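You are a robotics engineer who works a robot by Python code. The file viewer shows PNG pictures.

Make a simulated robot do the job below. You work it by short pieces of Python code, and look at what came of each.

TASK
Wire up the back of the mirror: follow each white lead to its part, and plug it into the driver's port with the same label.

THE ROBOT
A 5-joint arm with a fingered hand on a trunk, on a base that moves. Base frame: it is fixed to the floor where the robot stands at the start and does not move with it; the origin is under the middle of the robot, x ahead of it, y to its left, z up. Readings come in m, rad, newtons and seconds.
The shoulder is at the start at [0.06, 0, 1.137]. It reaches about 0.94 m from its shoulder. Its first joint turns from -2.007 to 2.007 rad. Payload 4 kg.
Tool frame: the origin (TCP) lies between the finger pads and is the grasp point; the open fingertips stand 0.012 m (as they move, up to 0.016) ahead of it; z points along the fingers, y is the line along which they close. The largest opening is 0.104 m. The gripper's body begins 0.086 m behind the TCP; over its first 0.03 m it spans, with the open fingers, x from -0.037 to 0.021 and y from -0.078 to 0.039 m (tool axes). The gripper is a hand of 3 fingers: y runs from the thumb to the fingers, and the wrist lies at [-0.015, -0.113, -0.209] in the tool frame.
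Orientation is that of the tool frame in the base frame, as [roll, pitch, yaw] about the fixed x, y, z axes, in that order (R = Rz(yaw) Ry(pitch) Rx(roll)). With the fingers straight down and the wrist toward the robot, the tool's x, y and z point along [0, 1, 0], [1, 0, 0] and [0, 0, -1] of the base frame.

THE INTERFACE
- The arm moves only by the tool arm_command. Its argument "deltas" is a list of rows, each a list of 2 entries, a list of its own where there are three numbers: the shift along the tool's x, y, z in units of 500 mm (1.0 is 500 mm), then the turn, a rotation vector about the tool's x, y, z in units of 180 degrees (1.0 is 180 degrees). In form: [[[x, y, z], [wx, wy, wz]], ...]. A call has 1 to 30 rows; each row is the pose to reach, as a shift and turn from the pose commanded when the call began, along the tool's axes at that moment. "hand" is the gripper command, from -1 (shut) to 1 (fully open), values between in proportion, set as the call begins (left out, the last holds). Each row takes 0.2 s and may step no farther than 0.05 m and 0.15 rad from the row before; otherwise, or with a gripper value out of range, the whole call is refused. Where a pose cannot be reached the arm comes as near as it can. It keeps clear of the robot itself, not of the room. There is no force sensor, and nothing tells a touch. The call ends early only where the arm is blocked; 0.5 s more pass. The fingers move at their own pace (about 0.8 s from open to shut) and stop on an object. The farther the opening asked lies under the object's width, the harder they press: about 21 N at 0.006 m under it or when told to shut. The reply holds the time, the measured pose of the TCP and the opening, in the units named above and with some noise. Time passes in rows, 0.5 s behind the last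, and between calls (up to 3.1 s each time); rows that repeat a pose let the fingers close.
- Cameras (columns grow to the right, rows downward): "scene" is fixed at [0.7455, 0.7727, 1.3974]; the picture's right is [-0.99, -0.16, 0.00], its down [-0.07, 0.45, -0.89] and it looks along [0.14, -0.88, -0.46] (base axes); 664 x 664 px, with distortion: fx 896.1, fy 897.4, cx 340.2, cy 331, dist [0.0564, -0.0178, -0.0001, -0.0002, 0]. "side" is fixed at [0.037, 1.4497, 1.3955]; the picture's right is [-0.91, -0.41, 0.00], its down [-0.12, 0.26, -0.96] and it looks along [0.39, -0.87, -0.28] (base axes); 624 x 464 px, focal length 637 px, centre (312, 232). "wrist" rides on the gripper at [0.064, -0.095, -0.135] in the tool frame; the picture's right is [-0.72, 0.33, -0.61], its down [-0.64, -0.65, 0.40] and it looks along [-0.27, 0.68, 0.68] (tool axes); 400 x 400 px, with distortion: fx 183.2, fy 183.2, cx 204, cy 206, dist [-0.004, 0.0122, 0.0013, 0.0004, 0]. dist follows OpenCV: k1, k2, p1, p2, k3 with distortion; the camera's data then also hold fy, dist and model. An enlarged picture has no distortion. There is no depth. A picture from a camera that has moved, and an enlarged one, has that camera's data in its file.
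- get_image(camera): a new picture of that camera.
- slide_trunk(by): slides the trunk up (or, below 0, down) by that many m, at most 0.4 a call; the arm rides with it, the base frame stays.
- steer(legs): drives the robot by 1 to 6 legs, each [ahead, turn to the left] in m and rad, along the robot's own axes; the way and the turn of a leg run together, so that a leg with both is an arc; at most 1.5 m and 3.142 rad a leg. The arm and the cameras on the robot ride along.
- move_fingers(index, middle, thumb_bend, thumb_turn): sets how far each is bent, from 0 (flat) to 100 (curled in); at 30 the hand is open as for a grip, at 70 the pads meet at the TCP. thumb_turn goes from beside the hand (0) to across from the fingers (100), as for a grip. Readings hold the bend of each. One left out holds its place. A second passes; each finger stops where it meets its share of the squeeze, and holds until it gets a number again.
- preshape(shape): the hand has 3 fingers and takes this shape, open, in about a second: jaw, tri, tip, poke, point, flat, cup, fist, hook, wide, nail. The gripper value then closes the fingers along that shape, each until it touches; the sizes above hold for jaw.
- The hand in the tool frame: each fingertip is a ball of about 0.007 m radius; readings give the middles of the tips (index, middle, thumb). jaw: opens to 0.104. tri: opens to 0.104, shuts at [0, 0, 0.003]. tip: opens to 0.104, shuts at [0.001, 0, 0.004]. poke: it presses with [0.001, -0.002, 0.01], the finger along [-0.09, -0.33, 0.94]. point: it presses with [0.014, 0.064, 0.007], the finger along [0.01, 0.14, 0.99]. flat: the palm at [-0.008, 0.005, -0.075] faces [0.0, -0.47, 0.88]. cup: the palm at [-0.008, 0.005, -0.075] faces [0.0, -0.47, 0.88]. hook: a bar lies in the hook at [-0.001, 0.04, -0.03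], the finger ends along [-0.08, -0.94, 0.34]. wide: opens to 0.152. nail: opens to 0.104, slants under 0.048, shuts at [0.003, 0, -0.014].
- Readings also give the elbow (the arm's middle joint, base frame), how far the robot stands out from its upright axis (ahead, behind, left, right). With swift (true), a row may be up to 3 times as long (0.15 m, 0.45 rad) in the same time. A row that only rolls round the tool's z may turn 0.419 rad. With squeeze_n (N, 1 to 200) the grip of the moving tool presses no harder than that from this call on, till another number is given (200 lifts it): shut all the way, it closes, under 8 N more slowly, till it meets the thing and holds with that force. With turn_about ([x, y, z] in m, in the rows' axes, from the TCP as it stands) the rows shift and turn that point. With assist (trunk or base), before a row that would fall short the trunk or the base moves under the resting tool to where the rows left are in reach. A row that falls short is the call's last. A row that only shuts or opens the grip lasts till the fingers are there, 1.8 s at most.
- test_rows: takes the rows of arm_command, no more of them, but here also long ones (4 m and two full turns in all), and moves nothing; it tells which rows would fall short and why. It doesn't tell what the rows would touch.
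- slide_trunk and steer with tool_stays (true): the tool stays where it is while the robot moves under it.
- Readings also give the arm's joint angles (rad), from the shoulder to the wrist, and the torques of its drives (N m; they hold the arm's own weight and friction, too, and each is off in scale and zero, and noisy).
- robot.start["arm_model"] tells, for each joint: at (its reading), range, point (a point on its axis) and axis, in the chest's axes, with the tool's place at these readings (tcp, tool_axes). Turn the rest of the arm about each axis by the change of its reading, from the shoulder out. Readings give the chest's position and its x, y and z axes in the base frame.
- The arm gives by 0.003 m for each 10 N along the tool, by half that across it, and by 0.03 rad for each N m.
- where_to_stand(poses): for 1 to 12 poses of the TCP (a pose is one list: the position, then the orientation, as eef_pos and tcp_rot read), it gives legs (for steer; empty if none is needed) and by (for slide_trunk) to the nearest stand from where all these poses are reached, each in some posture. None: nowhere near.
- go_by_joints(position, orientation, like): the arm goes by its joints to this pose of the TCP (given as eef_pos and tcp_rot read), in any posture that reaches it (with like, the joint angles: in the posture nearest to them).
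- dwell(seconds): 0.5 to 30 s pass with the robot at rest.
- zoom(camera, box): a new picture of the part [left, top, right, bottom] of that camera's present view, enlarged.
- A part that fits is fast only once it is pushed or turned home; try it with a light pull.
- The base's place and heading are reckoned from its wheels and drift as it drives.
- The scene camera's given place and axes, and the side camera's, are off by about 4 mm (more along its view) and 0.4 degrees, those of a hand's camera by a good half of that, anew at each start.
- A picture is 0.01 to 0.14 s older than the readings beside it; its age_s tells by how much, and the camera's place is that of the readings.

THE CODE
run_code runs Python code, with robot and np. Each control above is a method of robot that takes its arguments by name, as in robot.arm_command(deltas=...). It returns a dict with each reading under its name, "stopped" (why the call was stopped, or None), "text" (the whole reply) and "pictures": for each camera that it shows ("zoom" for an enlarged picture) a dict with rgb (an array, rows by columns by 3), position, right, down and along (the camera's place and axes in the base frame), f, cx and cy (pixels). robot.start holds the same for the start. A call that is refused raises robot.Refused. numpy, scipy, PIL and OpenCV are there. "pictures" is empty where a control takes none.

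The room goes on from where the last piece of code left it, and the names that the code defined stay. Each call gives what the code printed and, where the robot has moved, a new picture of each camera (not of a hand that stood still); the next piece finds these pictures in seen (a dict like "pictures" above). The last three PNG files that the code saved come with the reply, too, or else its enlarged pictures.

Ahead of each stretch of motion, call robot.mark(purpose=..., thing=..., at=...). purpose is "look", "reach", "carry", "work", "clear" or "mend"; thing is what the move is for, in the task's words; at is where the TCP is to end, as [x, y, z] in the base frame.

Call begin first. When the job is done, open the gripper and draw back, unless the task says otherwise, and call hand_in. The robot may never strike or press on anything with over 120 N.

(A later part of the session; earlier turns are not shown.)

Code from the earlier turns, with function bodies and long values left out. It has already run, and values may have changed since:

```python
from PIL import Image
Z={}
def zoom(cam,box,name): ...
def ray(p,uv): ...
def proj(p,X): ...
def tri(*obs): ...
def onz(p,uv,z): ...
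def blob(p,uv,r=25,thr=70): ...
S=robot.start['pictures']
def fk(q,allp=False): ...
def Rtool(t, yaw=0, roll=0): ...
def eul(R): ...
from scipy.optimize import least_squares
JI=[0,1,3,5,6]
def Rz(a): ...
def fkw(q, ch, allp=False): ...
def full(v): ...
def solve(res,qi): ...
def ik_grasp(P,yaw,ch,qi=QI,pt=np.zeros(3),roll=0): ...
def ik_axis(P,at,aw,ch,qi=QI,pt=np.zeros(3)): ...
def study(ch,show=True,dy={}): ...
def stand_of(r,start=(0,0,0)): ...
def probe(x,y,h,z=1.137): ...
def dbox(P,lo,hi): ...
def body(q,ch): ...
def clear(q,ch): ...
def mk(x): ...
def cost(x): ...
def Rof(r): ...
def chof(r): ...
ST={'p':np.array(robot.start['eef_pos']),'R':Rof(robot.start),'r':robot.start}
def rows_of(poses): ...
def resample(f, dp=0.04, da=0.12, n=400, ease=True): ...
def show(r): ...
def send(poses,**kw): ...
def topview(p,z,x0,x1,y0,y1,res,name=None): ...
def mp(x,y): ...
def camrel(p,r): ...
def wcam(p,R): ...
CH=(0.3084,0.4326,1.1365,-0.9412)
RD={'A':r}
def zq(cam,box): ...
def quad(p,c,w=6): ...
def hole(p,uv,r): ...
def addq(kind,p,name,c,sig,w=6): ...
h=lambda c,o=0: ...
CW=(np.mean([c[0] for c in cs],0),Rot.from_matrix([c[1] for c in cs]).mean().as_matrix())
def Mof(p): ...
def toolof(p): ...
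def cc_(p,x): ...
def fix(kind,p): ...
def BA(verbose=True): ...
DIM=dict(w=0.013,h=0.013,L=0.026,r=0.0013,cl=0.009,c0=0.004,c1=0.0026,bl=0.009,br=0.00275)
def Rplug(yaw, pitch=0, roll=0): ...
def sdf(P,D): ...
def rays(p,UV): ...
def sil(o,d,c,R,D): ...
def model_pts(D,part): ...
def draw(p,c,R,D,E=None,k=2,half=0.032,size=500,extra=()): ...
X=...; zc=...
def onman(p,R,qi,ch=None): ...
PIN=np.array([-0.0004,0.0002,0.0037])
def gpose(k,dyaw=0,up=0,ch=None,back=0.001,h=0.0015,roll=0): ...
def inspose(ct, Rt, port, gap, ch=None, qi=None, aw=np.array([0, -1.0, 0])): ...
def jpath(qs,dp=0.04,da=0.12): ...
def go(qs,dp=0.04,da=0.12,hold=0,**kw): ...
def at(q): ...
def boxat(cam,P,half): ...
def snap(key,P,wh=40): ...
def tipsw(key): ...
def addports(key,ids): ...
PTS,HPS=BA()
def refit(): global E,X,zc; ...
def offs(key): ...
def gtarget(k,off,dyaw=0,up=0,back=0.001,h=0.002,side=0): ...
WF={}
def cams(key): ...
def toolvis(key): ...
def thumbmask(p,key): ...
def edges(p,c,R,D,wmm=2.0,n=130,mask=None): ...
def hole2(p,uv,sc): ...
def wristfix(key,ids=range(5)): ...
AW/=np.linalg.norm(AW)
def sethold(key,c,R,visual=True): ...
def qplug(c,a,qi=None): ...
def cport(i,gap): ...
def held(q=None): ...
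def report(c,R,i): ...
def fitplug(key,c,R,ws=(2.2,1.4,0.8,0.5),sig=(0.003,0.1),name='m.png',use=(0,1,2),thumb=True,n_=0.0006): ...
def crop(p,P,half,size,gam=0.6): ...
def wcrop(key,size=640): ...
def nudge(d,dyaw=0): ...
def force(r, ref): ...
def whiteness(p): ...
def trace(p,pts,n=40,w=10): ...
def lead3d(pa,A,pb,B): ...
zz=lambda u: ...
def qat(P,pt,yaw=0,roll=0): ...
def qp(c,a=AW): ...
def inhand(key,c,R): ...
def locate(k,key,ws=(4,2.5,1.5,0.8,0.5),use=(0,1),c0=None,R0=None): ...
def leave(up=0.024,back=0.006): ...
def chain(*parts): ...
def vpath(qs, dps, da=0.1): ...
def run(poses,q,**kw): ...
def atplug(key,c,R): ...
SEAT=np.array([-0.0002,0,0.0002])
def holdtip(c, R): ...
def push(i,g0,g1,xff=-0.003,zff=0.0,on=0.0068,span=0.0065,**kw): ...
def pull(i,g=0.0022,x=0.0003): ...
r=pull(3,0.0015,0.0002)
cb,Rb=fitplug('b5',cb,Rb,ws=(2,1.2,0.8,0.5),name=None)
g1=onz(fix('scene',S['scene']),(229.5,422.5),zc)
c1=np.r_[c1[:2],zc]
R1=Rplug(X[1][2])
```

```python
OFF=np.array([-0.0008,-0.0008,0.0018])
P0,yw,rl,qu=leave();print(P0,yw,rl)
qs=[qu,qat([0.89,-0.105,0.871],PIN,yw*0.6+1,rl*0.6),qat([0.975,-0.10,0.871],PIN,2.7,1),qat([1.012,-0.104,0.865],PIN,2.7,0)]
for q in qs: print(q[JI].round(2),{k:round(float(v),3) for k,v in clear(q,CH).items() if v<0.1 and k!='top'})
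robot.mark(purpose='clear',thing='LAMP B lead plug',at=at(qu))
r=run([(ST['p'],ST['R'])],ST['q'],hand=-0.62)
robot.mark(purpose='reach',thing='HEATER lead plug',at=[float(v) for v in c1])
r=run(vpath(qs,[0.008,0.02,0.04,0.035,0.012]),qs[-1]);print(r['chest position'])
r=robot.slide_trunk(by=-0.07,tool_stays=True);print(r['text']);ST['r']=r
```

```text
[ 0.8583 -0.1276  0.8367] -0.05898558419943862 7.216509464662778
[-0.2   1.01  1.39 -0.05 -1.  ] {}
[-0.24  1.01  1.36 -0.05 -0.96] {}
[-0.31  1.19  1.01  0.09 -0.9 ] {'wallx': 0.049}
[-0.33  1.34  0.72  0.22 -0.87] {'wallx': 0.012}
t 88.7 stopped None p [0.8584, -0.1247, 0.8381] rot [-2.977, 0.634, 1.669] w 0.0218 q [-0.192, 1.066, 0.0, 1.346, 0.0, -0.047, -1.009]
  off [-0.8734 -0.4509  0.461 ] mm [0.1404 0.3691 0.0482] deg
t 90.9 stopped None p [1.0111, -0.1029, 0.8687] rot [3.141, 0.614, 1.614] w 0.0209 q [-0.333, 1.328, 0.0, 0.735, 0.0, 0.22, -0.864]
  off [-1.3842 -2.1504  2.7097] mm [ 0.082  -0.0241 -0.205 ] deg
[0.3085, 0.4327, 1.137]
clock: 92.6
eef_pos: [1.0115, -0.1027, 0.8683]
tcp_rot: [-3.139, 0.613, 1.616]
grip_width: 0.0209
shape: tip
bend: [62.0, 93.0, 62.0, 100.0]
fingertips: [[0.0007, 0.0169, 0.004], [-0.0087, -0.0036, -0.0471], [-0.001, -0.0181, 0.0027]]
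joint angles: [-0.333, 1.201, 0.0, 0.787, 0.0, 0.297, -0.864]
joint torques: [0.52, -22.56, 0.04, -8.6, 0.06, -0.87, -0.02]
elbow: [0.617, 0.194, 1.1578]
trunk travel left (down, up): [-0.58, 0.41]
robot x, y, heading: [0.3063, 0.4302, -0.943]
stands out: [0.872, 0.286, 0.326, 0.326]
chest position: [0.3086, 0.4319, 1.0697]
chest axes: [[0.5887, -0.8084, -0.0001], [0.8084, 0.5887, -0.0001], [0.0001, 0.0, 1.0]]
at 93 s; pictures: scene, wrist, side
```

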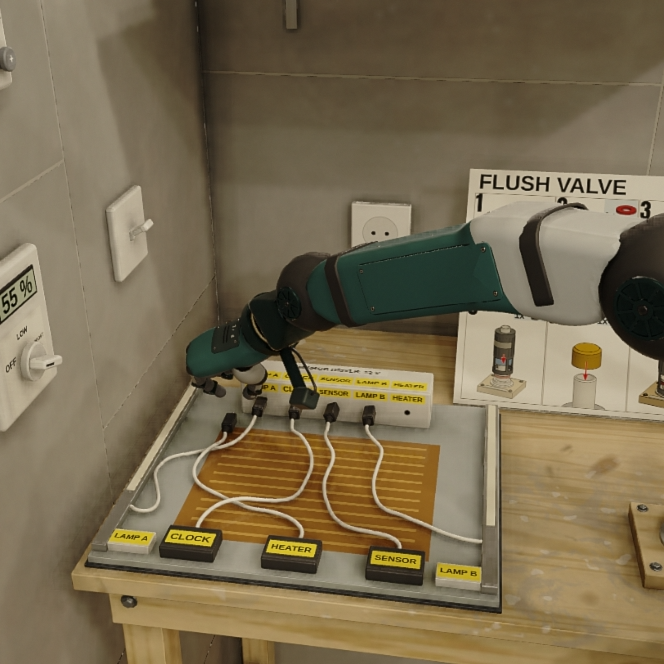

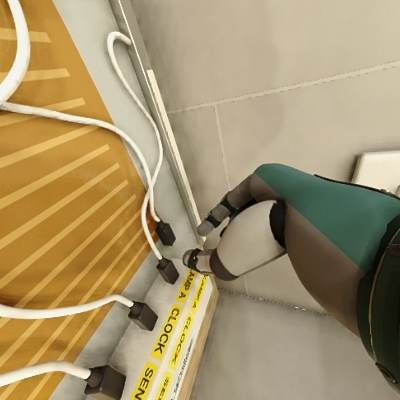

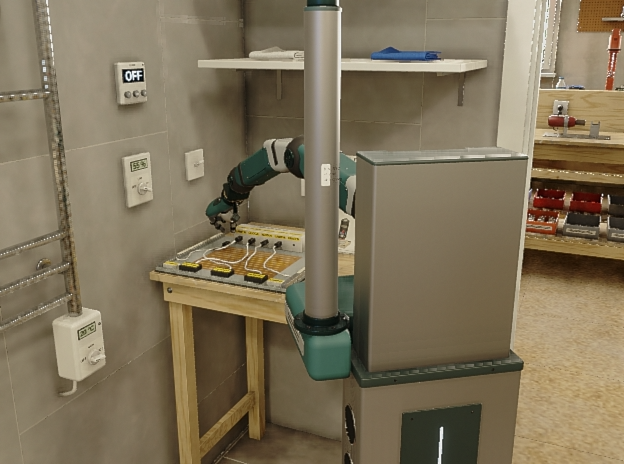

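```python
def wristfix2(key,refs):
    pics=[fix('wrist',zq('wrist',boxat('wrist',c,36))) for c,R in refs];x=np.zeros(6)
    for wmm in (3,2,1.2,0.7):
        Ev=[edges(cc_(p,x),c,R,DIM,wmm,mask=thumbmask(cc_(p,x),key) if key in WF else None) for p,(c,R) in zip(pics,refs)]
        def res(x):
            e=np.concatenate([sil(*rays(cc_(p,x),E_),c,R,DIM)/0.0002 for p,E_,(c,R) in zip(pics,Ev,refs) if len(E_)]);e=np.sign(e)*np.sqrt(np.log1p(e**2))*0.6
            return np.r_[e,x[:3]/0.0013,x[3:]/0.003]
        x=least_squares(res,x,x_scale=0.001,max_nfev=20).x;WF[key]=x
    print('wristfix2',[len(e) for e in Ev],x[:3]*1000,np.degrees(x[3:]),'| tool(vis)-commanded',(toolvis(key)[0]-ST['p'])*1000)
    Image.fromarray(np.hstack([draw(cc_(p,x),c,R,DIM,E_) for p,E_,(c,R) in zip(pics,Ev,refs)])).save('m2.png')
V=snap('c0',c1+[0,0,0.02])
SEATED={}
for i,roll in ((0,-10),(1,3),(2,24),(3,8)):
    c=cport(i,0.0002)+[0,0,0.0002];snap('s%d_'%i,c);WF['s%d_'%i]=np.zeros(6)
    SEATED[i]=fitplug('s%d_'%i,c,Rplug(0.004,0,np.radians(roll)),ws=(2,1.2,0.8,0.5),use=(0,1),thumb=False,name=None,sig=(0.002,0.1));report(*SEATED[i],i)
c1,R1=locate(1,'V1',ws=(1.5,0.8,0.5),c0=c1,R0=R1)
wristfix2('c0',[(c1,R1),SEATED[0],SEATED[1]])
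tp,Rv=toolvis('c0');f=np.array(RD['c0']['fingertips'])
Image.fromarray(np.hstack([draw(p,c1,R1,DIM,half=0.06,size=640,extra=[(tp+Rv@f[j],0.007) for j in(0,2)]) for p in cams('c0')])).save('m.png')
```

```text
c0 tool - commanded [-0.6822 -0.7651  2.1407] [ 0.0755  0.2007 -0.0335]
s0_ tool - commanded [-0.6822 -0.7651  2.1407] [ 0.0755  0.2007 -0.0335]
s0_ edges [88, 113, 0] median res mm 0.067 c [ 0.991  -0.1289  0.8342] yaw 0.0 pitch 1.1 roll -8.7 shifts [-0.03  0.03  0.    0.    0.  ]
tip from port: x -0.09  out -8.78  z 0.07 mm; nose gap 0.02 mm; yaw err -0.2 pitch 1.1
s1_ tool - commanded [-0.6822 -0.7651  2.1407] [ 0.0755  0.2007 -0.0335]
s1_ edges [45, 115, 0] median res mm 0.056 c [ 0.9463 -0.1291  0.8343] yaw 1.2 pitch 0.8 roll 5.1 shifts [-0.01  0.02  0.    0.    0.  ]
tip from port: x 0.04  out -8.83  z 0.11 mm; nose gap -0.03 mm; yaw err 1.0 pitch 0.8
s2_ tool - commanded [-0.6822 -0.7651  2.1407] [ 0.0755  0.2007 -0.0335]
s2_ edges [116, 96, 0] median res mm 0.066 c [ 0.9028 -0.1291  0.8343] yaw -1.0 pitch 1.0 roll 23.5 shifts [ 0.03 -0.    0.    0.    0.  ]
tip from port: x -0.14  out -8.58  z 0.21 mm; nose gap 0.22 mm; yaw err -1.2 pitch 1.0
s3_ tool - commanded [-0.6822 -0.7651  2.1407] [ 0.0755  0.2007 -0.0335]
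s3_ edges [87, 106, 0] median res mm 0.066 c [ 0.8578 -0.1294  0.8344] yaw 1.3 pitch 0.7 roll 9.3 shifts [ 0.02 -0.02  0.    0.    0.  ]
tip from port: x 0.03  out -8.67  z 0.17 mm; nose gap 0.13 mm; yaw err 1.1 pitch 0.7
V1 tool - commanded [-0.6822 -0.7651  2.1407] [ 0.0755  0.2007 -0.0335]
V1 edges [109, 68, 0] median res mm 0.049 c [ 1.0245 -0.1115  0.8188] yaw 1.7 pitch -0.5 roll 0.8 shifts [-0.02  0.    0.    0.    0.  ]
wristfix2 [126, 123, 86] [0.1014 0.1123 1.6404] [-0.0554  0.1581  0.2083] | tool(vis)-commanded [ 0.4684 -2.0049  1.9271]
at 93 s; pictures: m2.png, m.png
```

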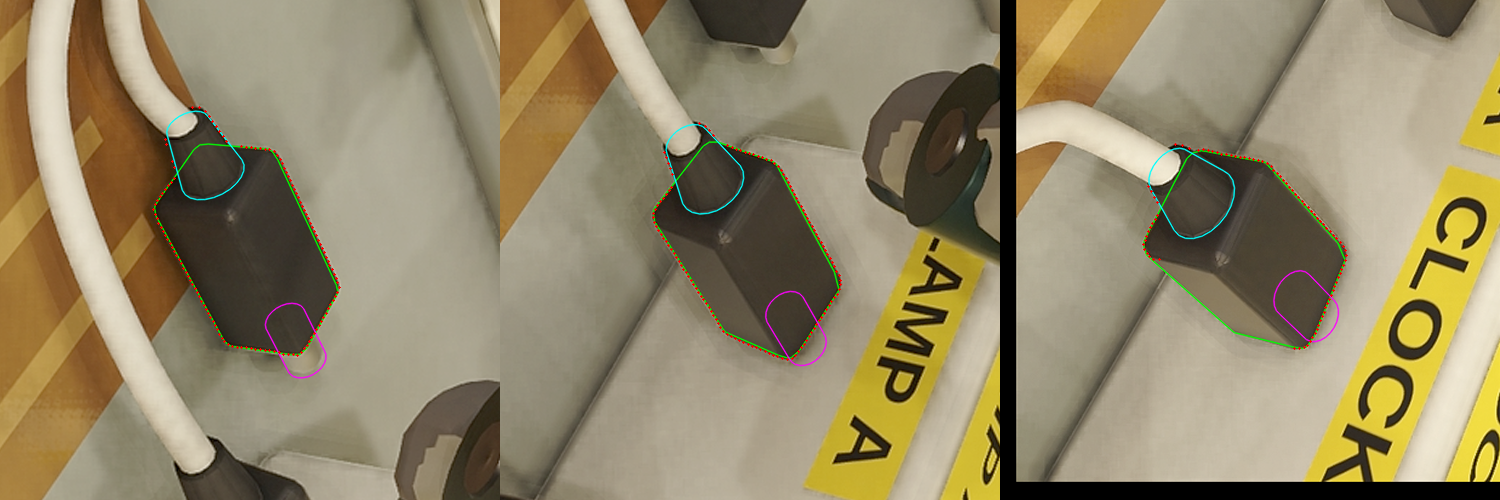

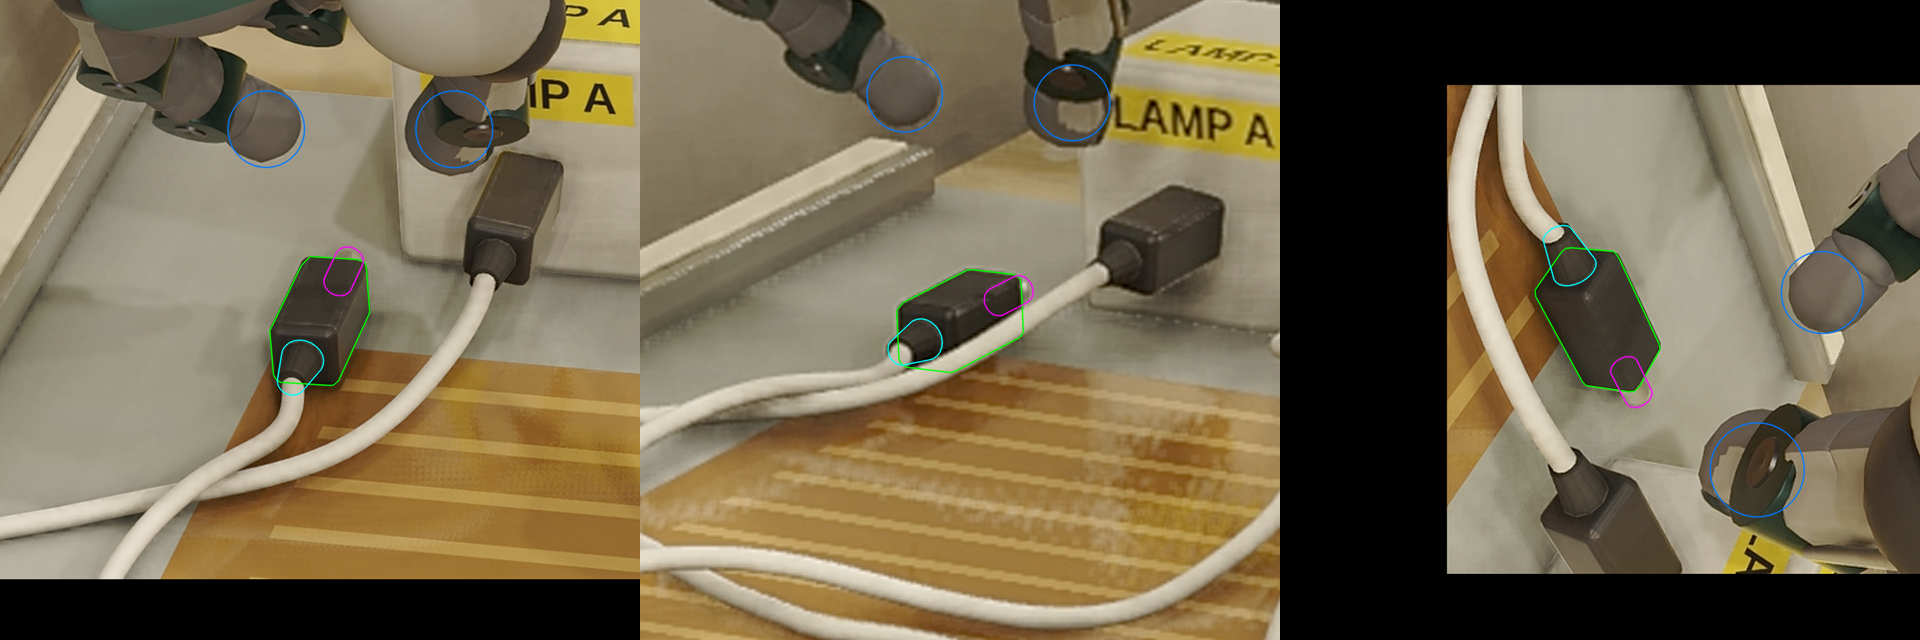

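```python
CH=(CH[0],CH[1],1.0695,CH[3])
q,e=onman(ST['p'],ST['R'],np.array(ST['r']['joint angles']));print(q[JI],e);ST['q']=q
OFF=np.array([0.0003,-0.0018,0.0019])
c1=np.r_[c1[:2],zc];R1=Rplug(np.radians(1.7))
Pg=c1-0.002*R1[:,1]+[0.0007,0,0.0022];gy=2.5
qs=[qat(Pg+[0.0005,0.002,0.028],PIN,gy,0),qat(Pg+[0.0008,0.0005,0.012],PIN,gy,0),qat(Pg,PIN,gy,0)]
print([q[JI].round(2) for q in qs])
robot.mark(purpose='reach',thing='HEATER lead plug',at=at(qs[-1]))
r=run(vpath(qs,[0.008,0.014,0.008,0.004]),qs[-1])
snap('c1',c1);wristfix2('c1',[SEATED[1],SEATED[2]]);tp,Rv=toolvis('c1');f=np.array(r['fingertips']);print('pinch - plug',(tp+Rv@PIN-c1)@R1*1000,f)
Image.fromarray(np.hstack([draw(p,c1,R1,DIM,half=0.04,size=640,extra=[(tp+Rv@f[j],0.007) for j in(0,2)]) for p in cams('c1')])).save('m.png')
```

```text
[-0.3346  1.2078  0.7809  0.2927 -0.8656] 1.1361465637351206e-13
[array([-0.34,  1.31,  0.61,  0.36, -0.85]), array([-0.34,  1.35,  0.58,  0.35, -0.85]), array([-0.34,  1.38,  0.57,  0.34, -0.86])]
t 94.2 stopped None p [1.0229, -0.106, 0.8237] rot [-3.139, 0.605, 1.617] w 0.0209 q [-0.337, 1.363, 0.0, 0.592, 0.0, 0.337, -0.857]
  off [-1.6546 -0.7103  2.1337] mm [0.0236 0.1233 0.0628] deg
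c1 tool - commanded [-1.4062  0.7599  2.0401] [0.0734 0.2872 0.0275]
Traceback (most recent call last):
  File "code75", line 11, in <module>
    snap('c1',c1);wristfix2('c1',[SEATED[1],SEATED[2]]);tp,Rv=toolvis('c1');f=np.array(r['fingertips']);print('pinch - plug',(tp+Rv@PIN-c1)@R1*1000,f)
                  ~~~~~~~~~^^^^^^^^^^^^^^^^^^^^^^^^^^^^
  File "code74", line 5, in wristfix2
    Ev=[edges(cc_(p,x),c,R,DIM,wmm,mask=thumbmask(cc_(p,x),key) if key in WF else None) for p,(c,R) in zip(pics,refs)]
        ~~~~~^^^^^^^^^^^^^^^^^^^^^^^^^^^^^^^^^^^^^^^^^^^^^^^^^^^^^^^^^^^^^^^^^^^^^^^^^^
  File "code31", line 31, in edges
    m0=np.zeros(im.shape,np.uint8);cv2.fillConvexPoly(m0,np.round(H['box']).astype(np.int32),1);dark=np.percentile(im[m0>0],40)
                                                                                                     ~~~~~~~~~~~~~^^^^^^^^^^^^^
IndexError: index -1 is out of bounds for axis 0 with size 0
at 94 s; pictures: scene, wrist, side, 882_zoom.png, 884_zoom.png, 886_zoom.png
```

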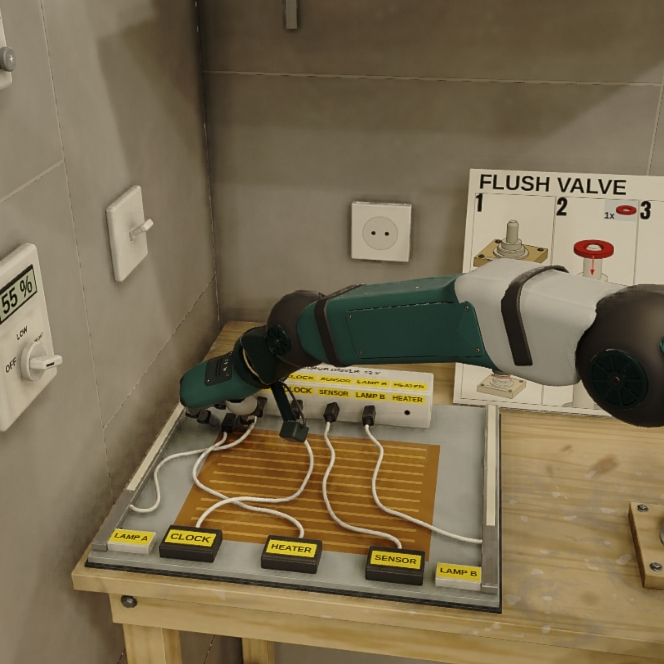

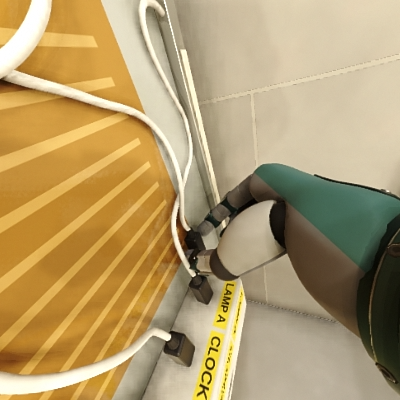

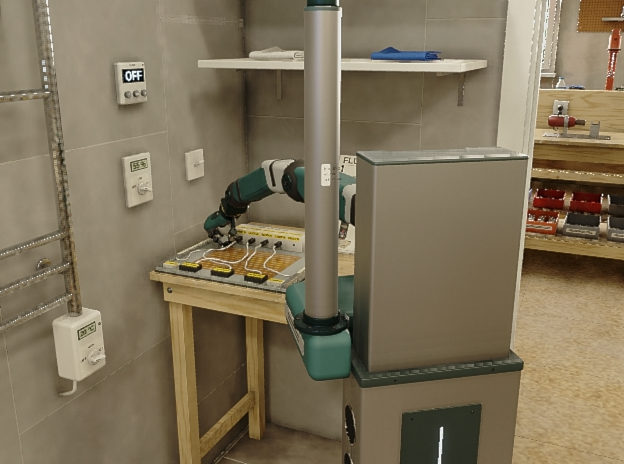

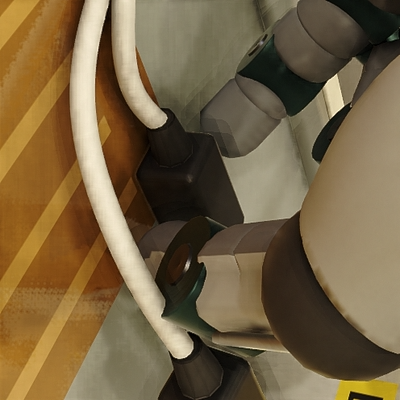

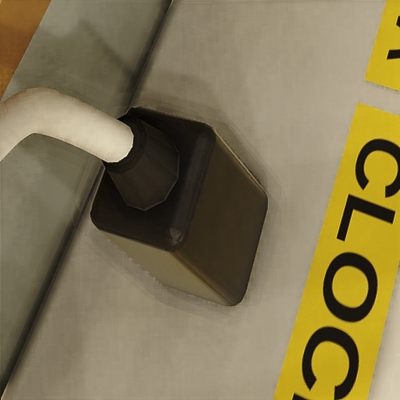

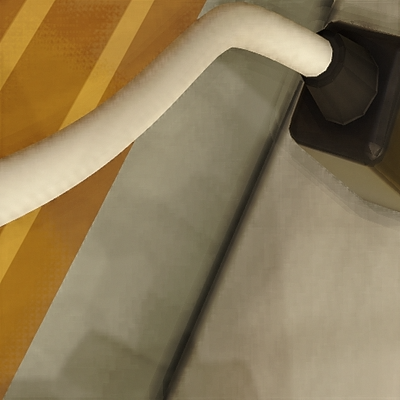

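```python
WF['c1']=np.zeros(6);wristfix2('c1',[(c1,R1),SEATED[1]]);tp,Rv=toolvis('c1');f=np.array(r['fingertips']);print('pinch - plug',(tp+Rv@PIN-c1)@R1*1000,f)
Image.fromarray(np.hstack([draw(p,c1,R1,DIM,half=0.04,size=640,extra=[(tp+Rv@f[j],0.007) for j in(0,2)]) for p in cams('c1')])).save('m.png')
```

```text
wristfix2 [75, 68] [1.4165 0.6823 2.2776] [-0.0558  0.016   0.0206] | tool(vis)-commanded [ 0.1677 -1.5227  2.4799]
pinch - plug [-0.5609 -2.2635  2.776 ] [[ 0.0007  0.0169  0.004 ]
 [-0.0087 -0.0036 -0.0471]
 [-0.001  -0.0181  0.0027]]
at 94 s; pictures: m2.png, m.png
```

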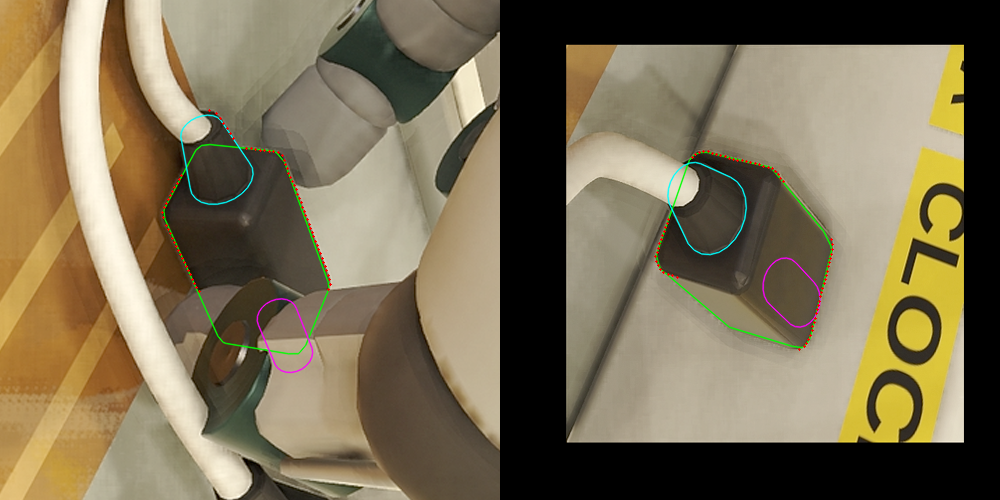

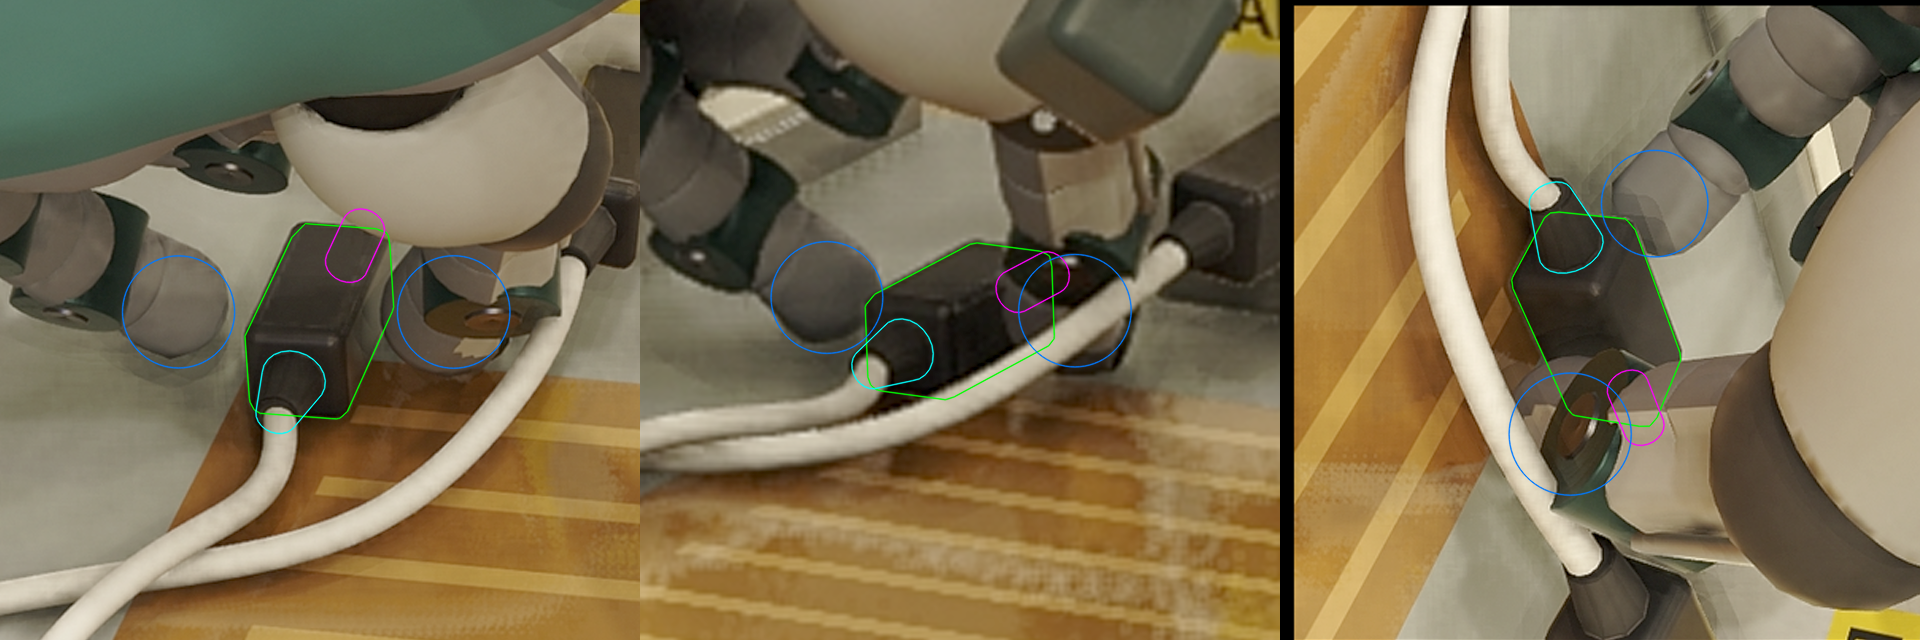

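```python
robot.mark(purpose='reach',thing='HEATER lead plug',at=at(ST['q']))
r=send([(ST['p'],ST['R'])]*2,hand=-1,squeeze_n=14);print(r['fingertips'])
V=snap('c2',c1);WF['c2']=np.zeros(6);wristfix2('c2',[SEATED[1]]);cc1,RR1=fitplug('c2',c1,R1,ws=(3,2.2,1.4,0.8,0.5),sig=(0.0015,0.1));inhand('c2',cc1,RR1)
sethold('c2',cc1,RR1,visual=False)
a0=RR1[:,1]
qs=[qplug([1.0245,-0.106,0.838],a0),qplug([1.014,-0.092,0.857],a0),qplug([0.96,-0.078,0.862],0.7*a0+0.3*AW),qplug([0.87,-0.076,0.861],0.2*a0+0.8*AW),qplug([0.822,-0.088,0.853],AW),qplug([0.814,-0.103,0.840],AW),qplug(cport(4,0.0145)+SEAT,AW)]
for q in qs:
    p,R=fkw(q,CH);print(q[JI].round(2),'roll',np.degrees(np.arcsin(-R[2,1])).round(1),'cam',(p+R@CW[0]).round(3),{k:round(float(v),3) for k,v in clear(q,CH).items() if v<0.1 and k not in('top','wallx')})
```

```text
t 95.3 stopped None p [1.0231, -0.1057, 0.8236] rot [-3.141, 0.605, 1.616] w 0.0104 q [-0.337, 1.363, 0.0, 0.593, 0.0, 0.333, -0.857]
  off [-1.4546 -0.4103  2.0337] mm [0.0279 0.0292 0.0707] deg
[[0.0012, 0.0119, 0.004], [-0.009, -0.0045, -0.0501], [-0.0002, -0.0109, 0.0017]]
c2 tool - commanded [-1.1947  1.0283  1.9408] [0.0536 0.1963 0.0242]
wristfix2 [69] [1.314  0.3321 1.6431] [ 0.0519 -0.0006 -0.0186] | tool(vis)-commanded [ 0.3439 -0.3623  2.4738]
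c2 edges [76, 40, 58] median res mm 0.057 c [ 1.027  -0.1106  0.8194] yaw 5.0 pitch -1.3 roll 2.8 shifts [-0.08 -0.01  0.3   0.57  0.11]
c2 plug in tool [-1.5  1.9  6.7] pinch from plug centre (across, fwd, up) [ 1.3 -4.   1.9]
[-0.34  1.3   0.67  0.31 -0.85] roll -0.3 cam [0.922 0.024 0.914] {}
[-0.35  1.17  0.87  0.23 -0.84] roll -1.0 cam [0.911 0.038 0.932] {}
[-0.32  0.98  1.25  0.03 -0.84] roll -1.6 cam [0.859 0.055 0.935] {}
[-0.25  0.8   1.59 -0.11 -0.88] roll 0.7 cam [0.778 0.062 0.936] {}
[-0.2   0.76  1.68 -0.12 -0.94] roll 4.2 cam [0.737 0.052 0.933] {'valve': 0.096}
[-0.17  0.8   1.64 -0.09 -0.98] roll 6.1 cam [0.732 0.037 0.923] {'valve': 0.09}
[-0.16  0.83  1.59 -0.06 -0.99] roll 7.1 cam [0.733 0.025 0.919] {'valve': 0.09}
at 95 s; pictures: scene, wrist, side, m2.png, m.png
```

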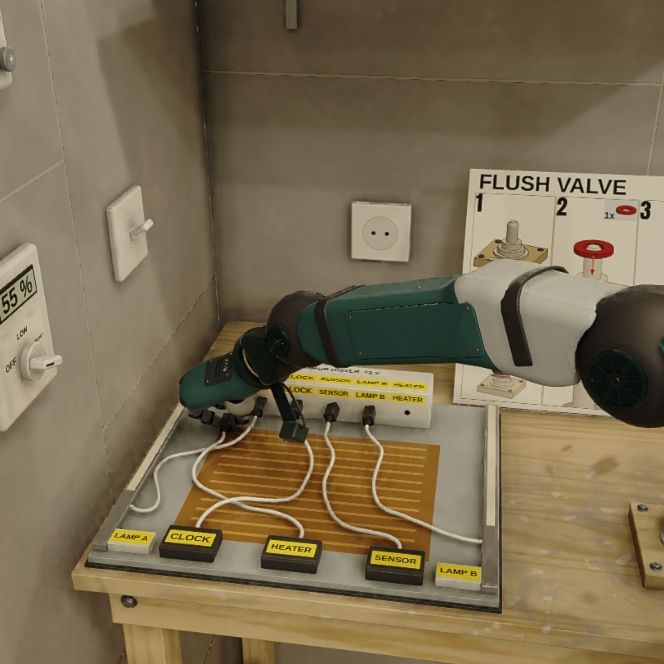

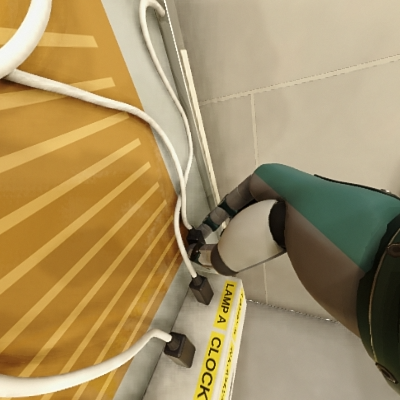

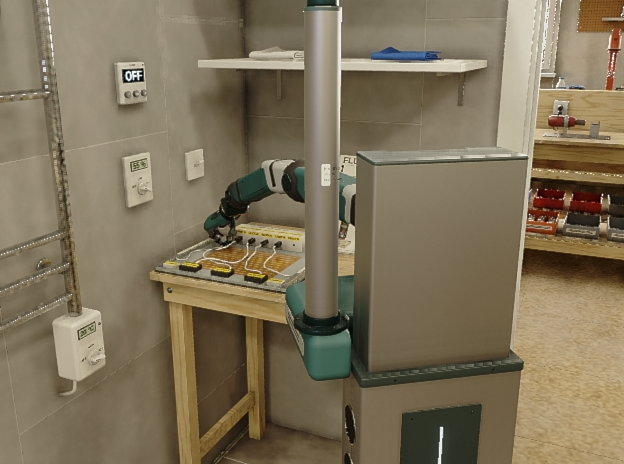

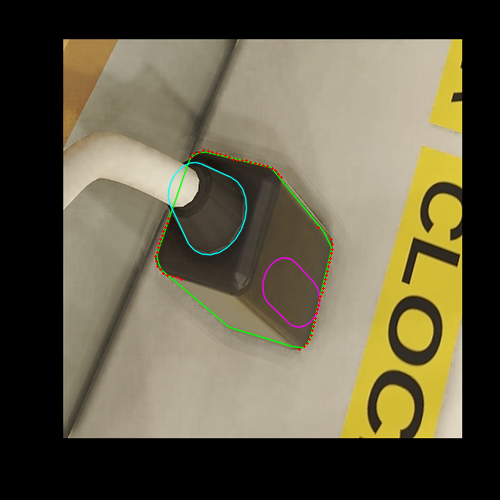

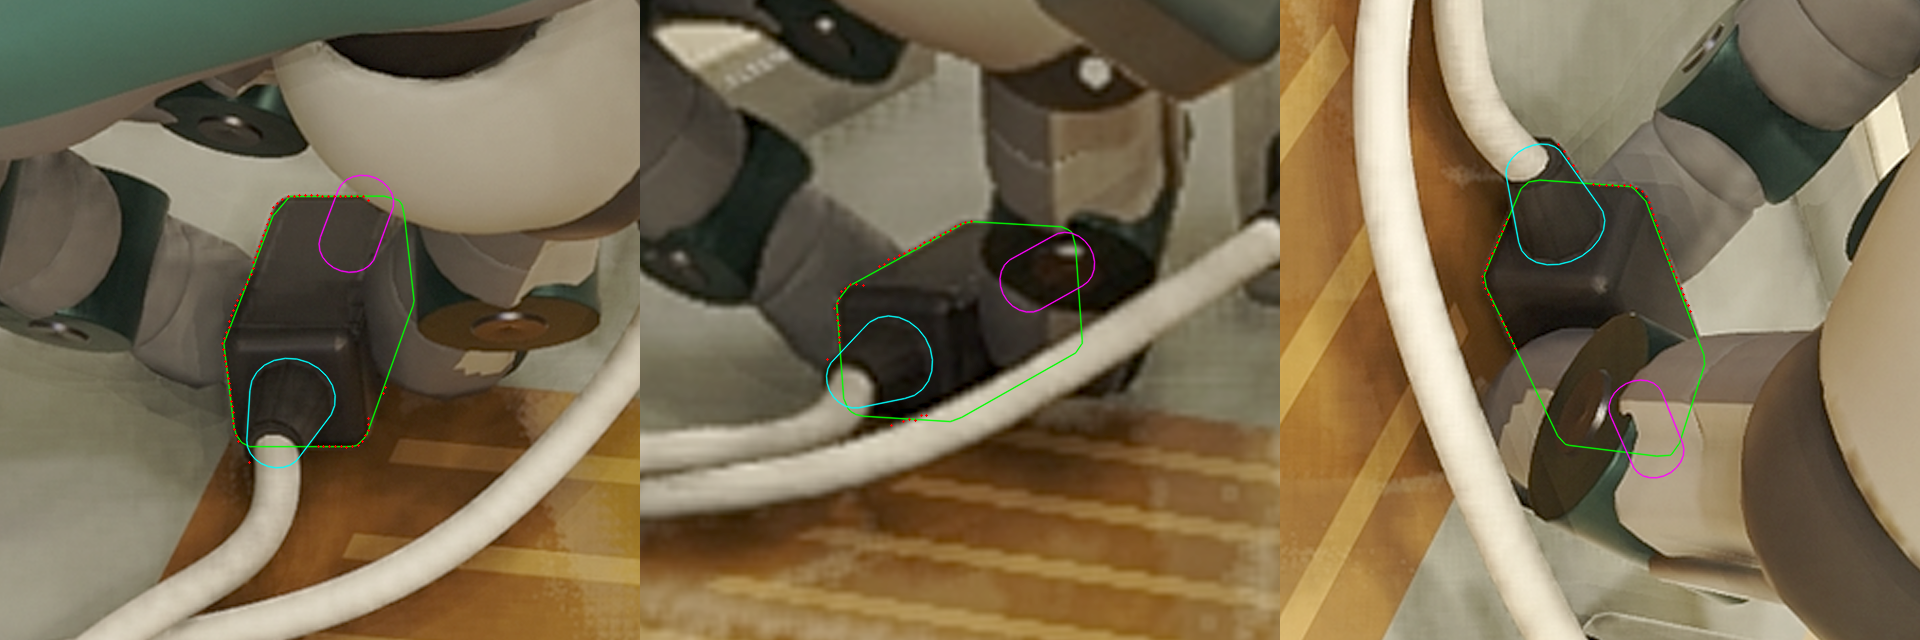

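```python
robot.mark(purpose='carry',thing='HEATER lead plug',at=at(qs[-1]))
QS=qs
r=run(vpath(QS[:4],[0.005,0.012,0.02,0.025,0.014],0.07),QS[3]);print(r['fingertips'],r['joint torques'])
Z['ball']=zq('scene',[110,385,440,570]);Image.fromarray(Z['ball']['rgb'][120:540]).resize((1328,840),Image.BICUBIC).save('m.png')
Z['bs']=zq('side',boxat('side',np.array([0.92,-0.03,0.83]),39));Image.fromarray(Z['bs']['rgb']).resize((1248,928),Image.BICUBIC).save('m3.png')
```

```text
t 98.2 stopped None p [0.8679, -0.0708, 0.8659] rot [-3.125, 0.618, 1.556] w 0.0109 q [-0.251, 0.796, 0.0, 1.597, 0.0, -0.105, -0.881]
  off [-0.0208 -0.3255  2.7763] mm [ 0.3161  0.0919 -0.0633] deg
[[0.0012, 0.0119, 0.004], [-0.0081, -0.0018, -0.0581], [0.0011, -0.0116, 0.0015]] [0.3, -18.21, -0.01, -6.83, 0.03, -0.88, -0.03]
at 99 s; pictures: scene, wrist, side, m.png, m3.png
```

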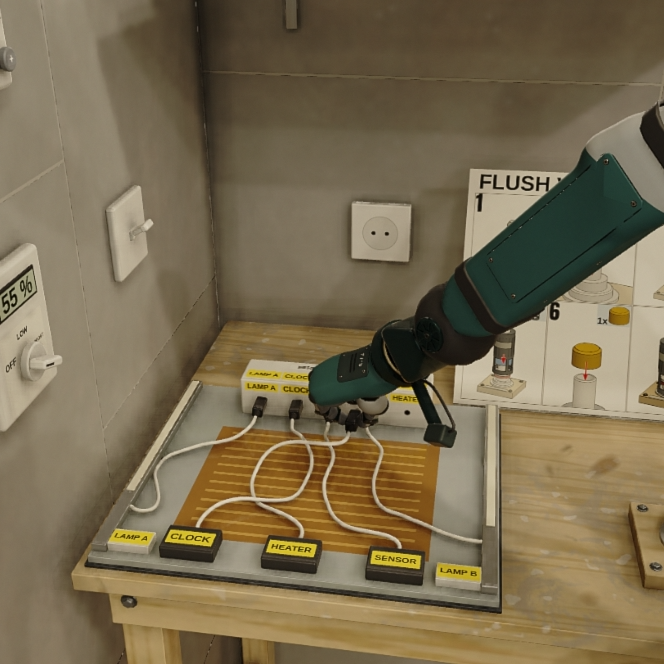

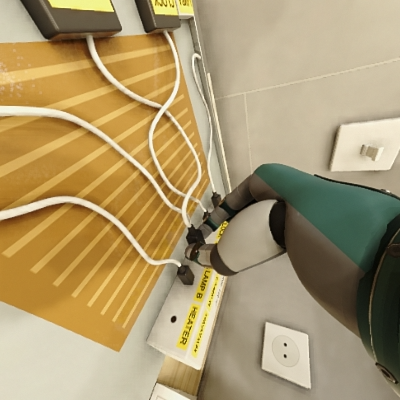

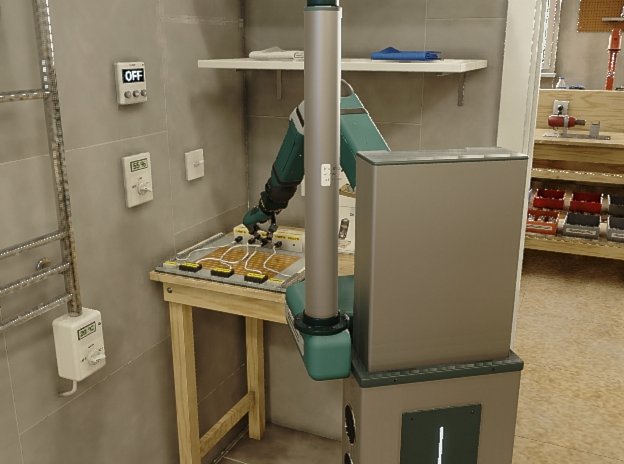

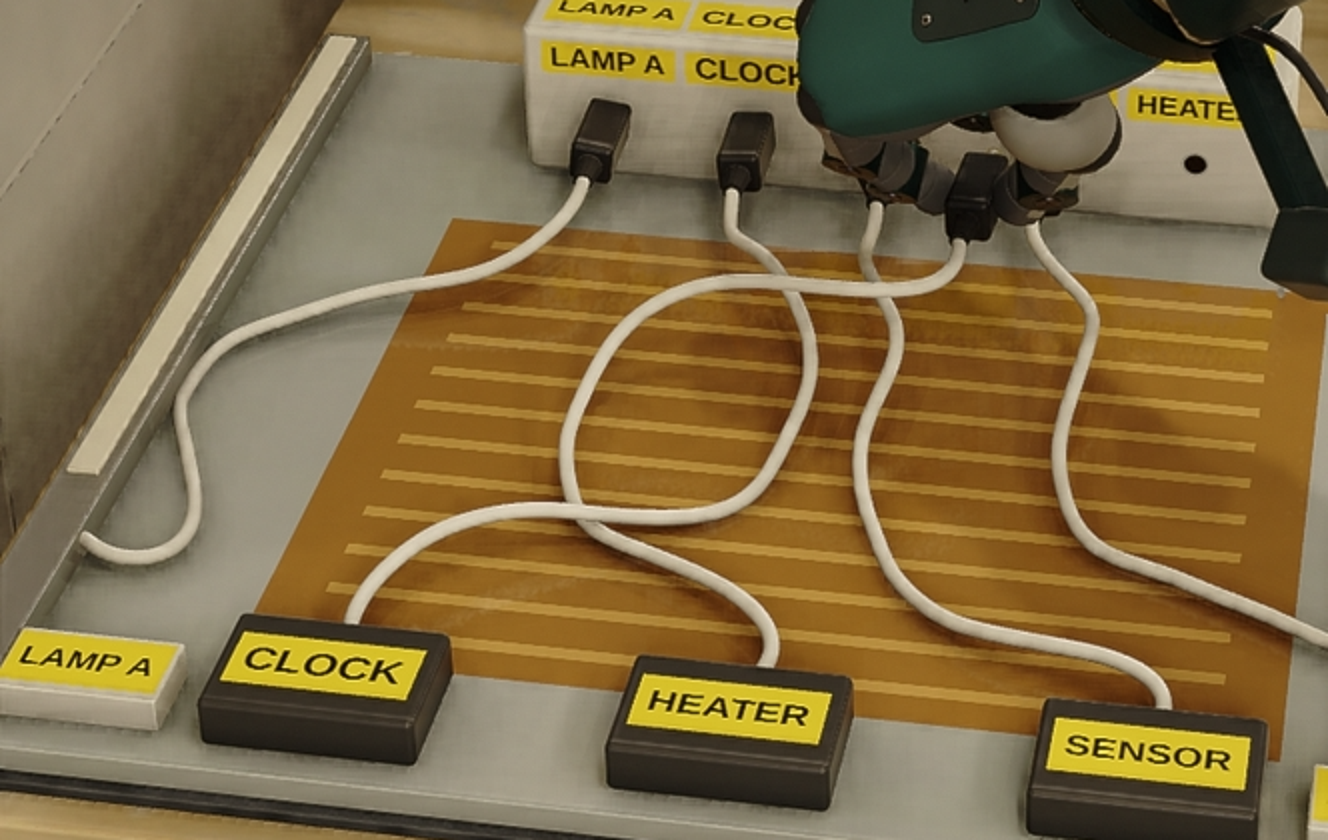

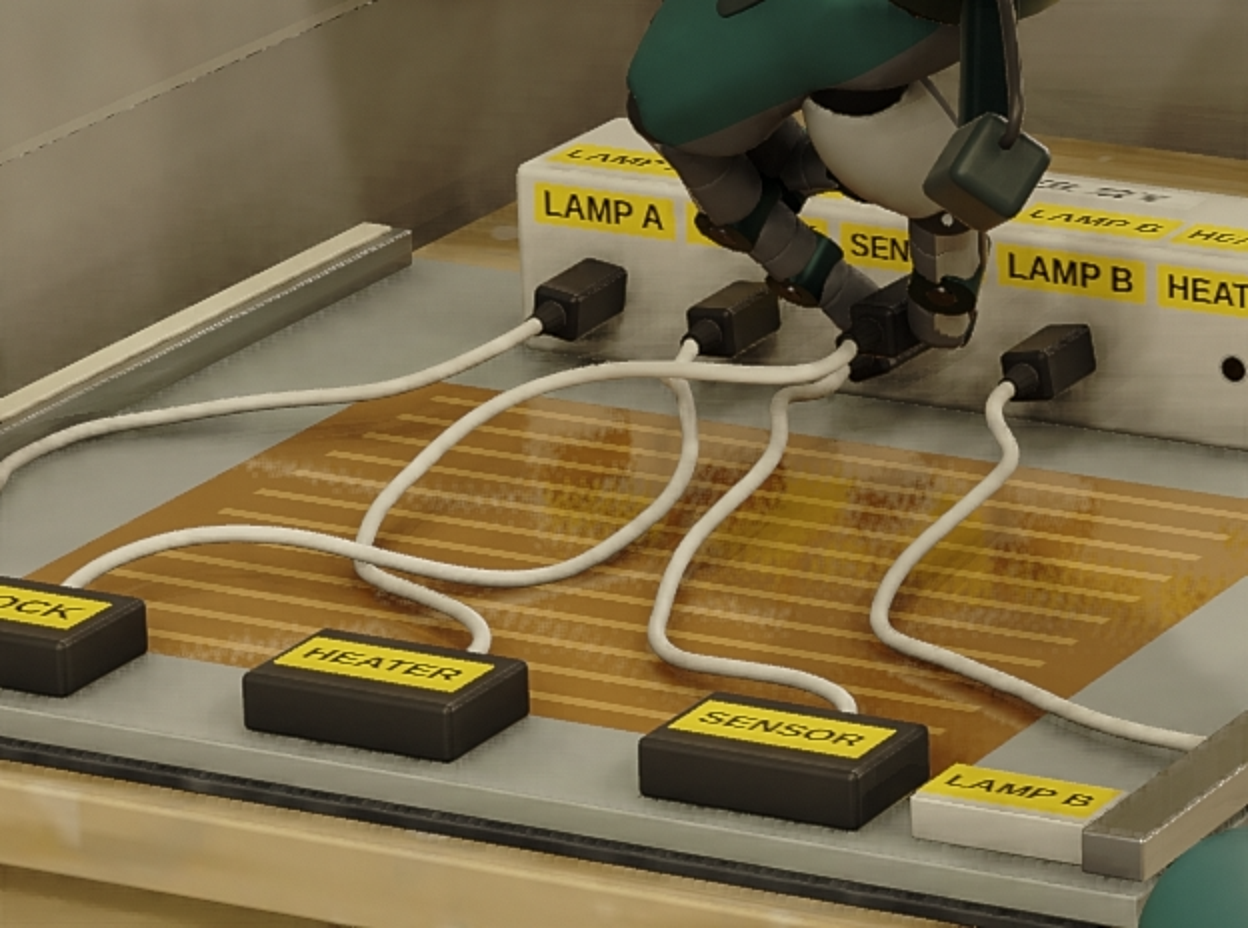

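```python
robot.mark(purpose='carry',thing='HEATER lead plug',at=at(QS[-1]))
r=run(vpath(QS[4:],[0.01,0.016,0.01,0.005],0.07),QS[-1]);print(r['fingertips'],r['joint torques'])
c,R=held();V=snap('c3',c);WF['c3']=np.zeros(6)
ca,Ra=fitplug('c3',c,R,ws=(4,3,2.2,1.4,0.8,0.5),n_=0.0015,sig=(0.003,0.15));report(ca,Ra,4);inhand('c3',ca,Ra)
Z['ball']=zq('scene',[150,375,480,560]);Image.fromarray(Z['ball']['rgb'][120:540]).resize((1328,840),Image.BICUBIC).save('m3.png')
```

```text
t 101.3 stopped None p [0.8101, -0.1111, 0.8392] rot [-2.985, 0.624, 1.618] w 0.0108 q [-0.159, 0.826, 0.0, 1.597, 0.0, -0.054, -0.991]
  off [-1.8895 -1.6236  2.1812] mm [ 0.1811  0.1565 -0.2666] deg
[[0.0012, 0.0119, 0.004], [-0.0081, -0.0018, -0.0581], [-0.0001, -0.0104, 0.0021]] [0.4, -18.73, 0.1, -6.56, 0.04, -0.81, -0.05]
c3 tool - commanded [-1.1036  0.4654  2.4196] [ 0.1002  0.0464 -0.1841]
c3 edges [87, 56, 61] median res mm 0.051 c [ 0.8113 -0.1156  0.8351] yaw -3.4 pitch 3.1 roll 10.7 shifts [-0.09  0.    0.36  1.63  1.04]
tip from port: x -4.04  out 5.27  z 1.77 mm; nose gap 14.07 mm; yaw err -3.6 pitch 3.1
c3 plug in tool [-2.8  1.2  7.3] pinch from plug centre (across, fwd, up) [ 0.7 -5.1  1.7]
at 101 s; pictures: scene, wrist, side, m.png, m3.png
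```

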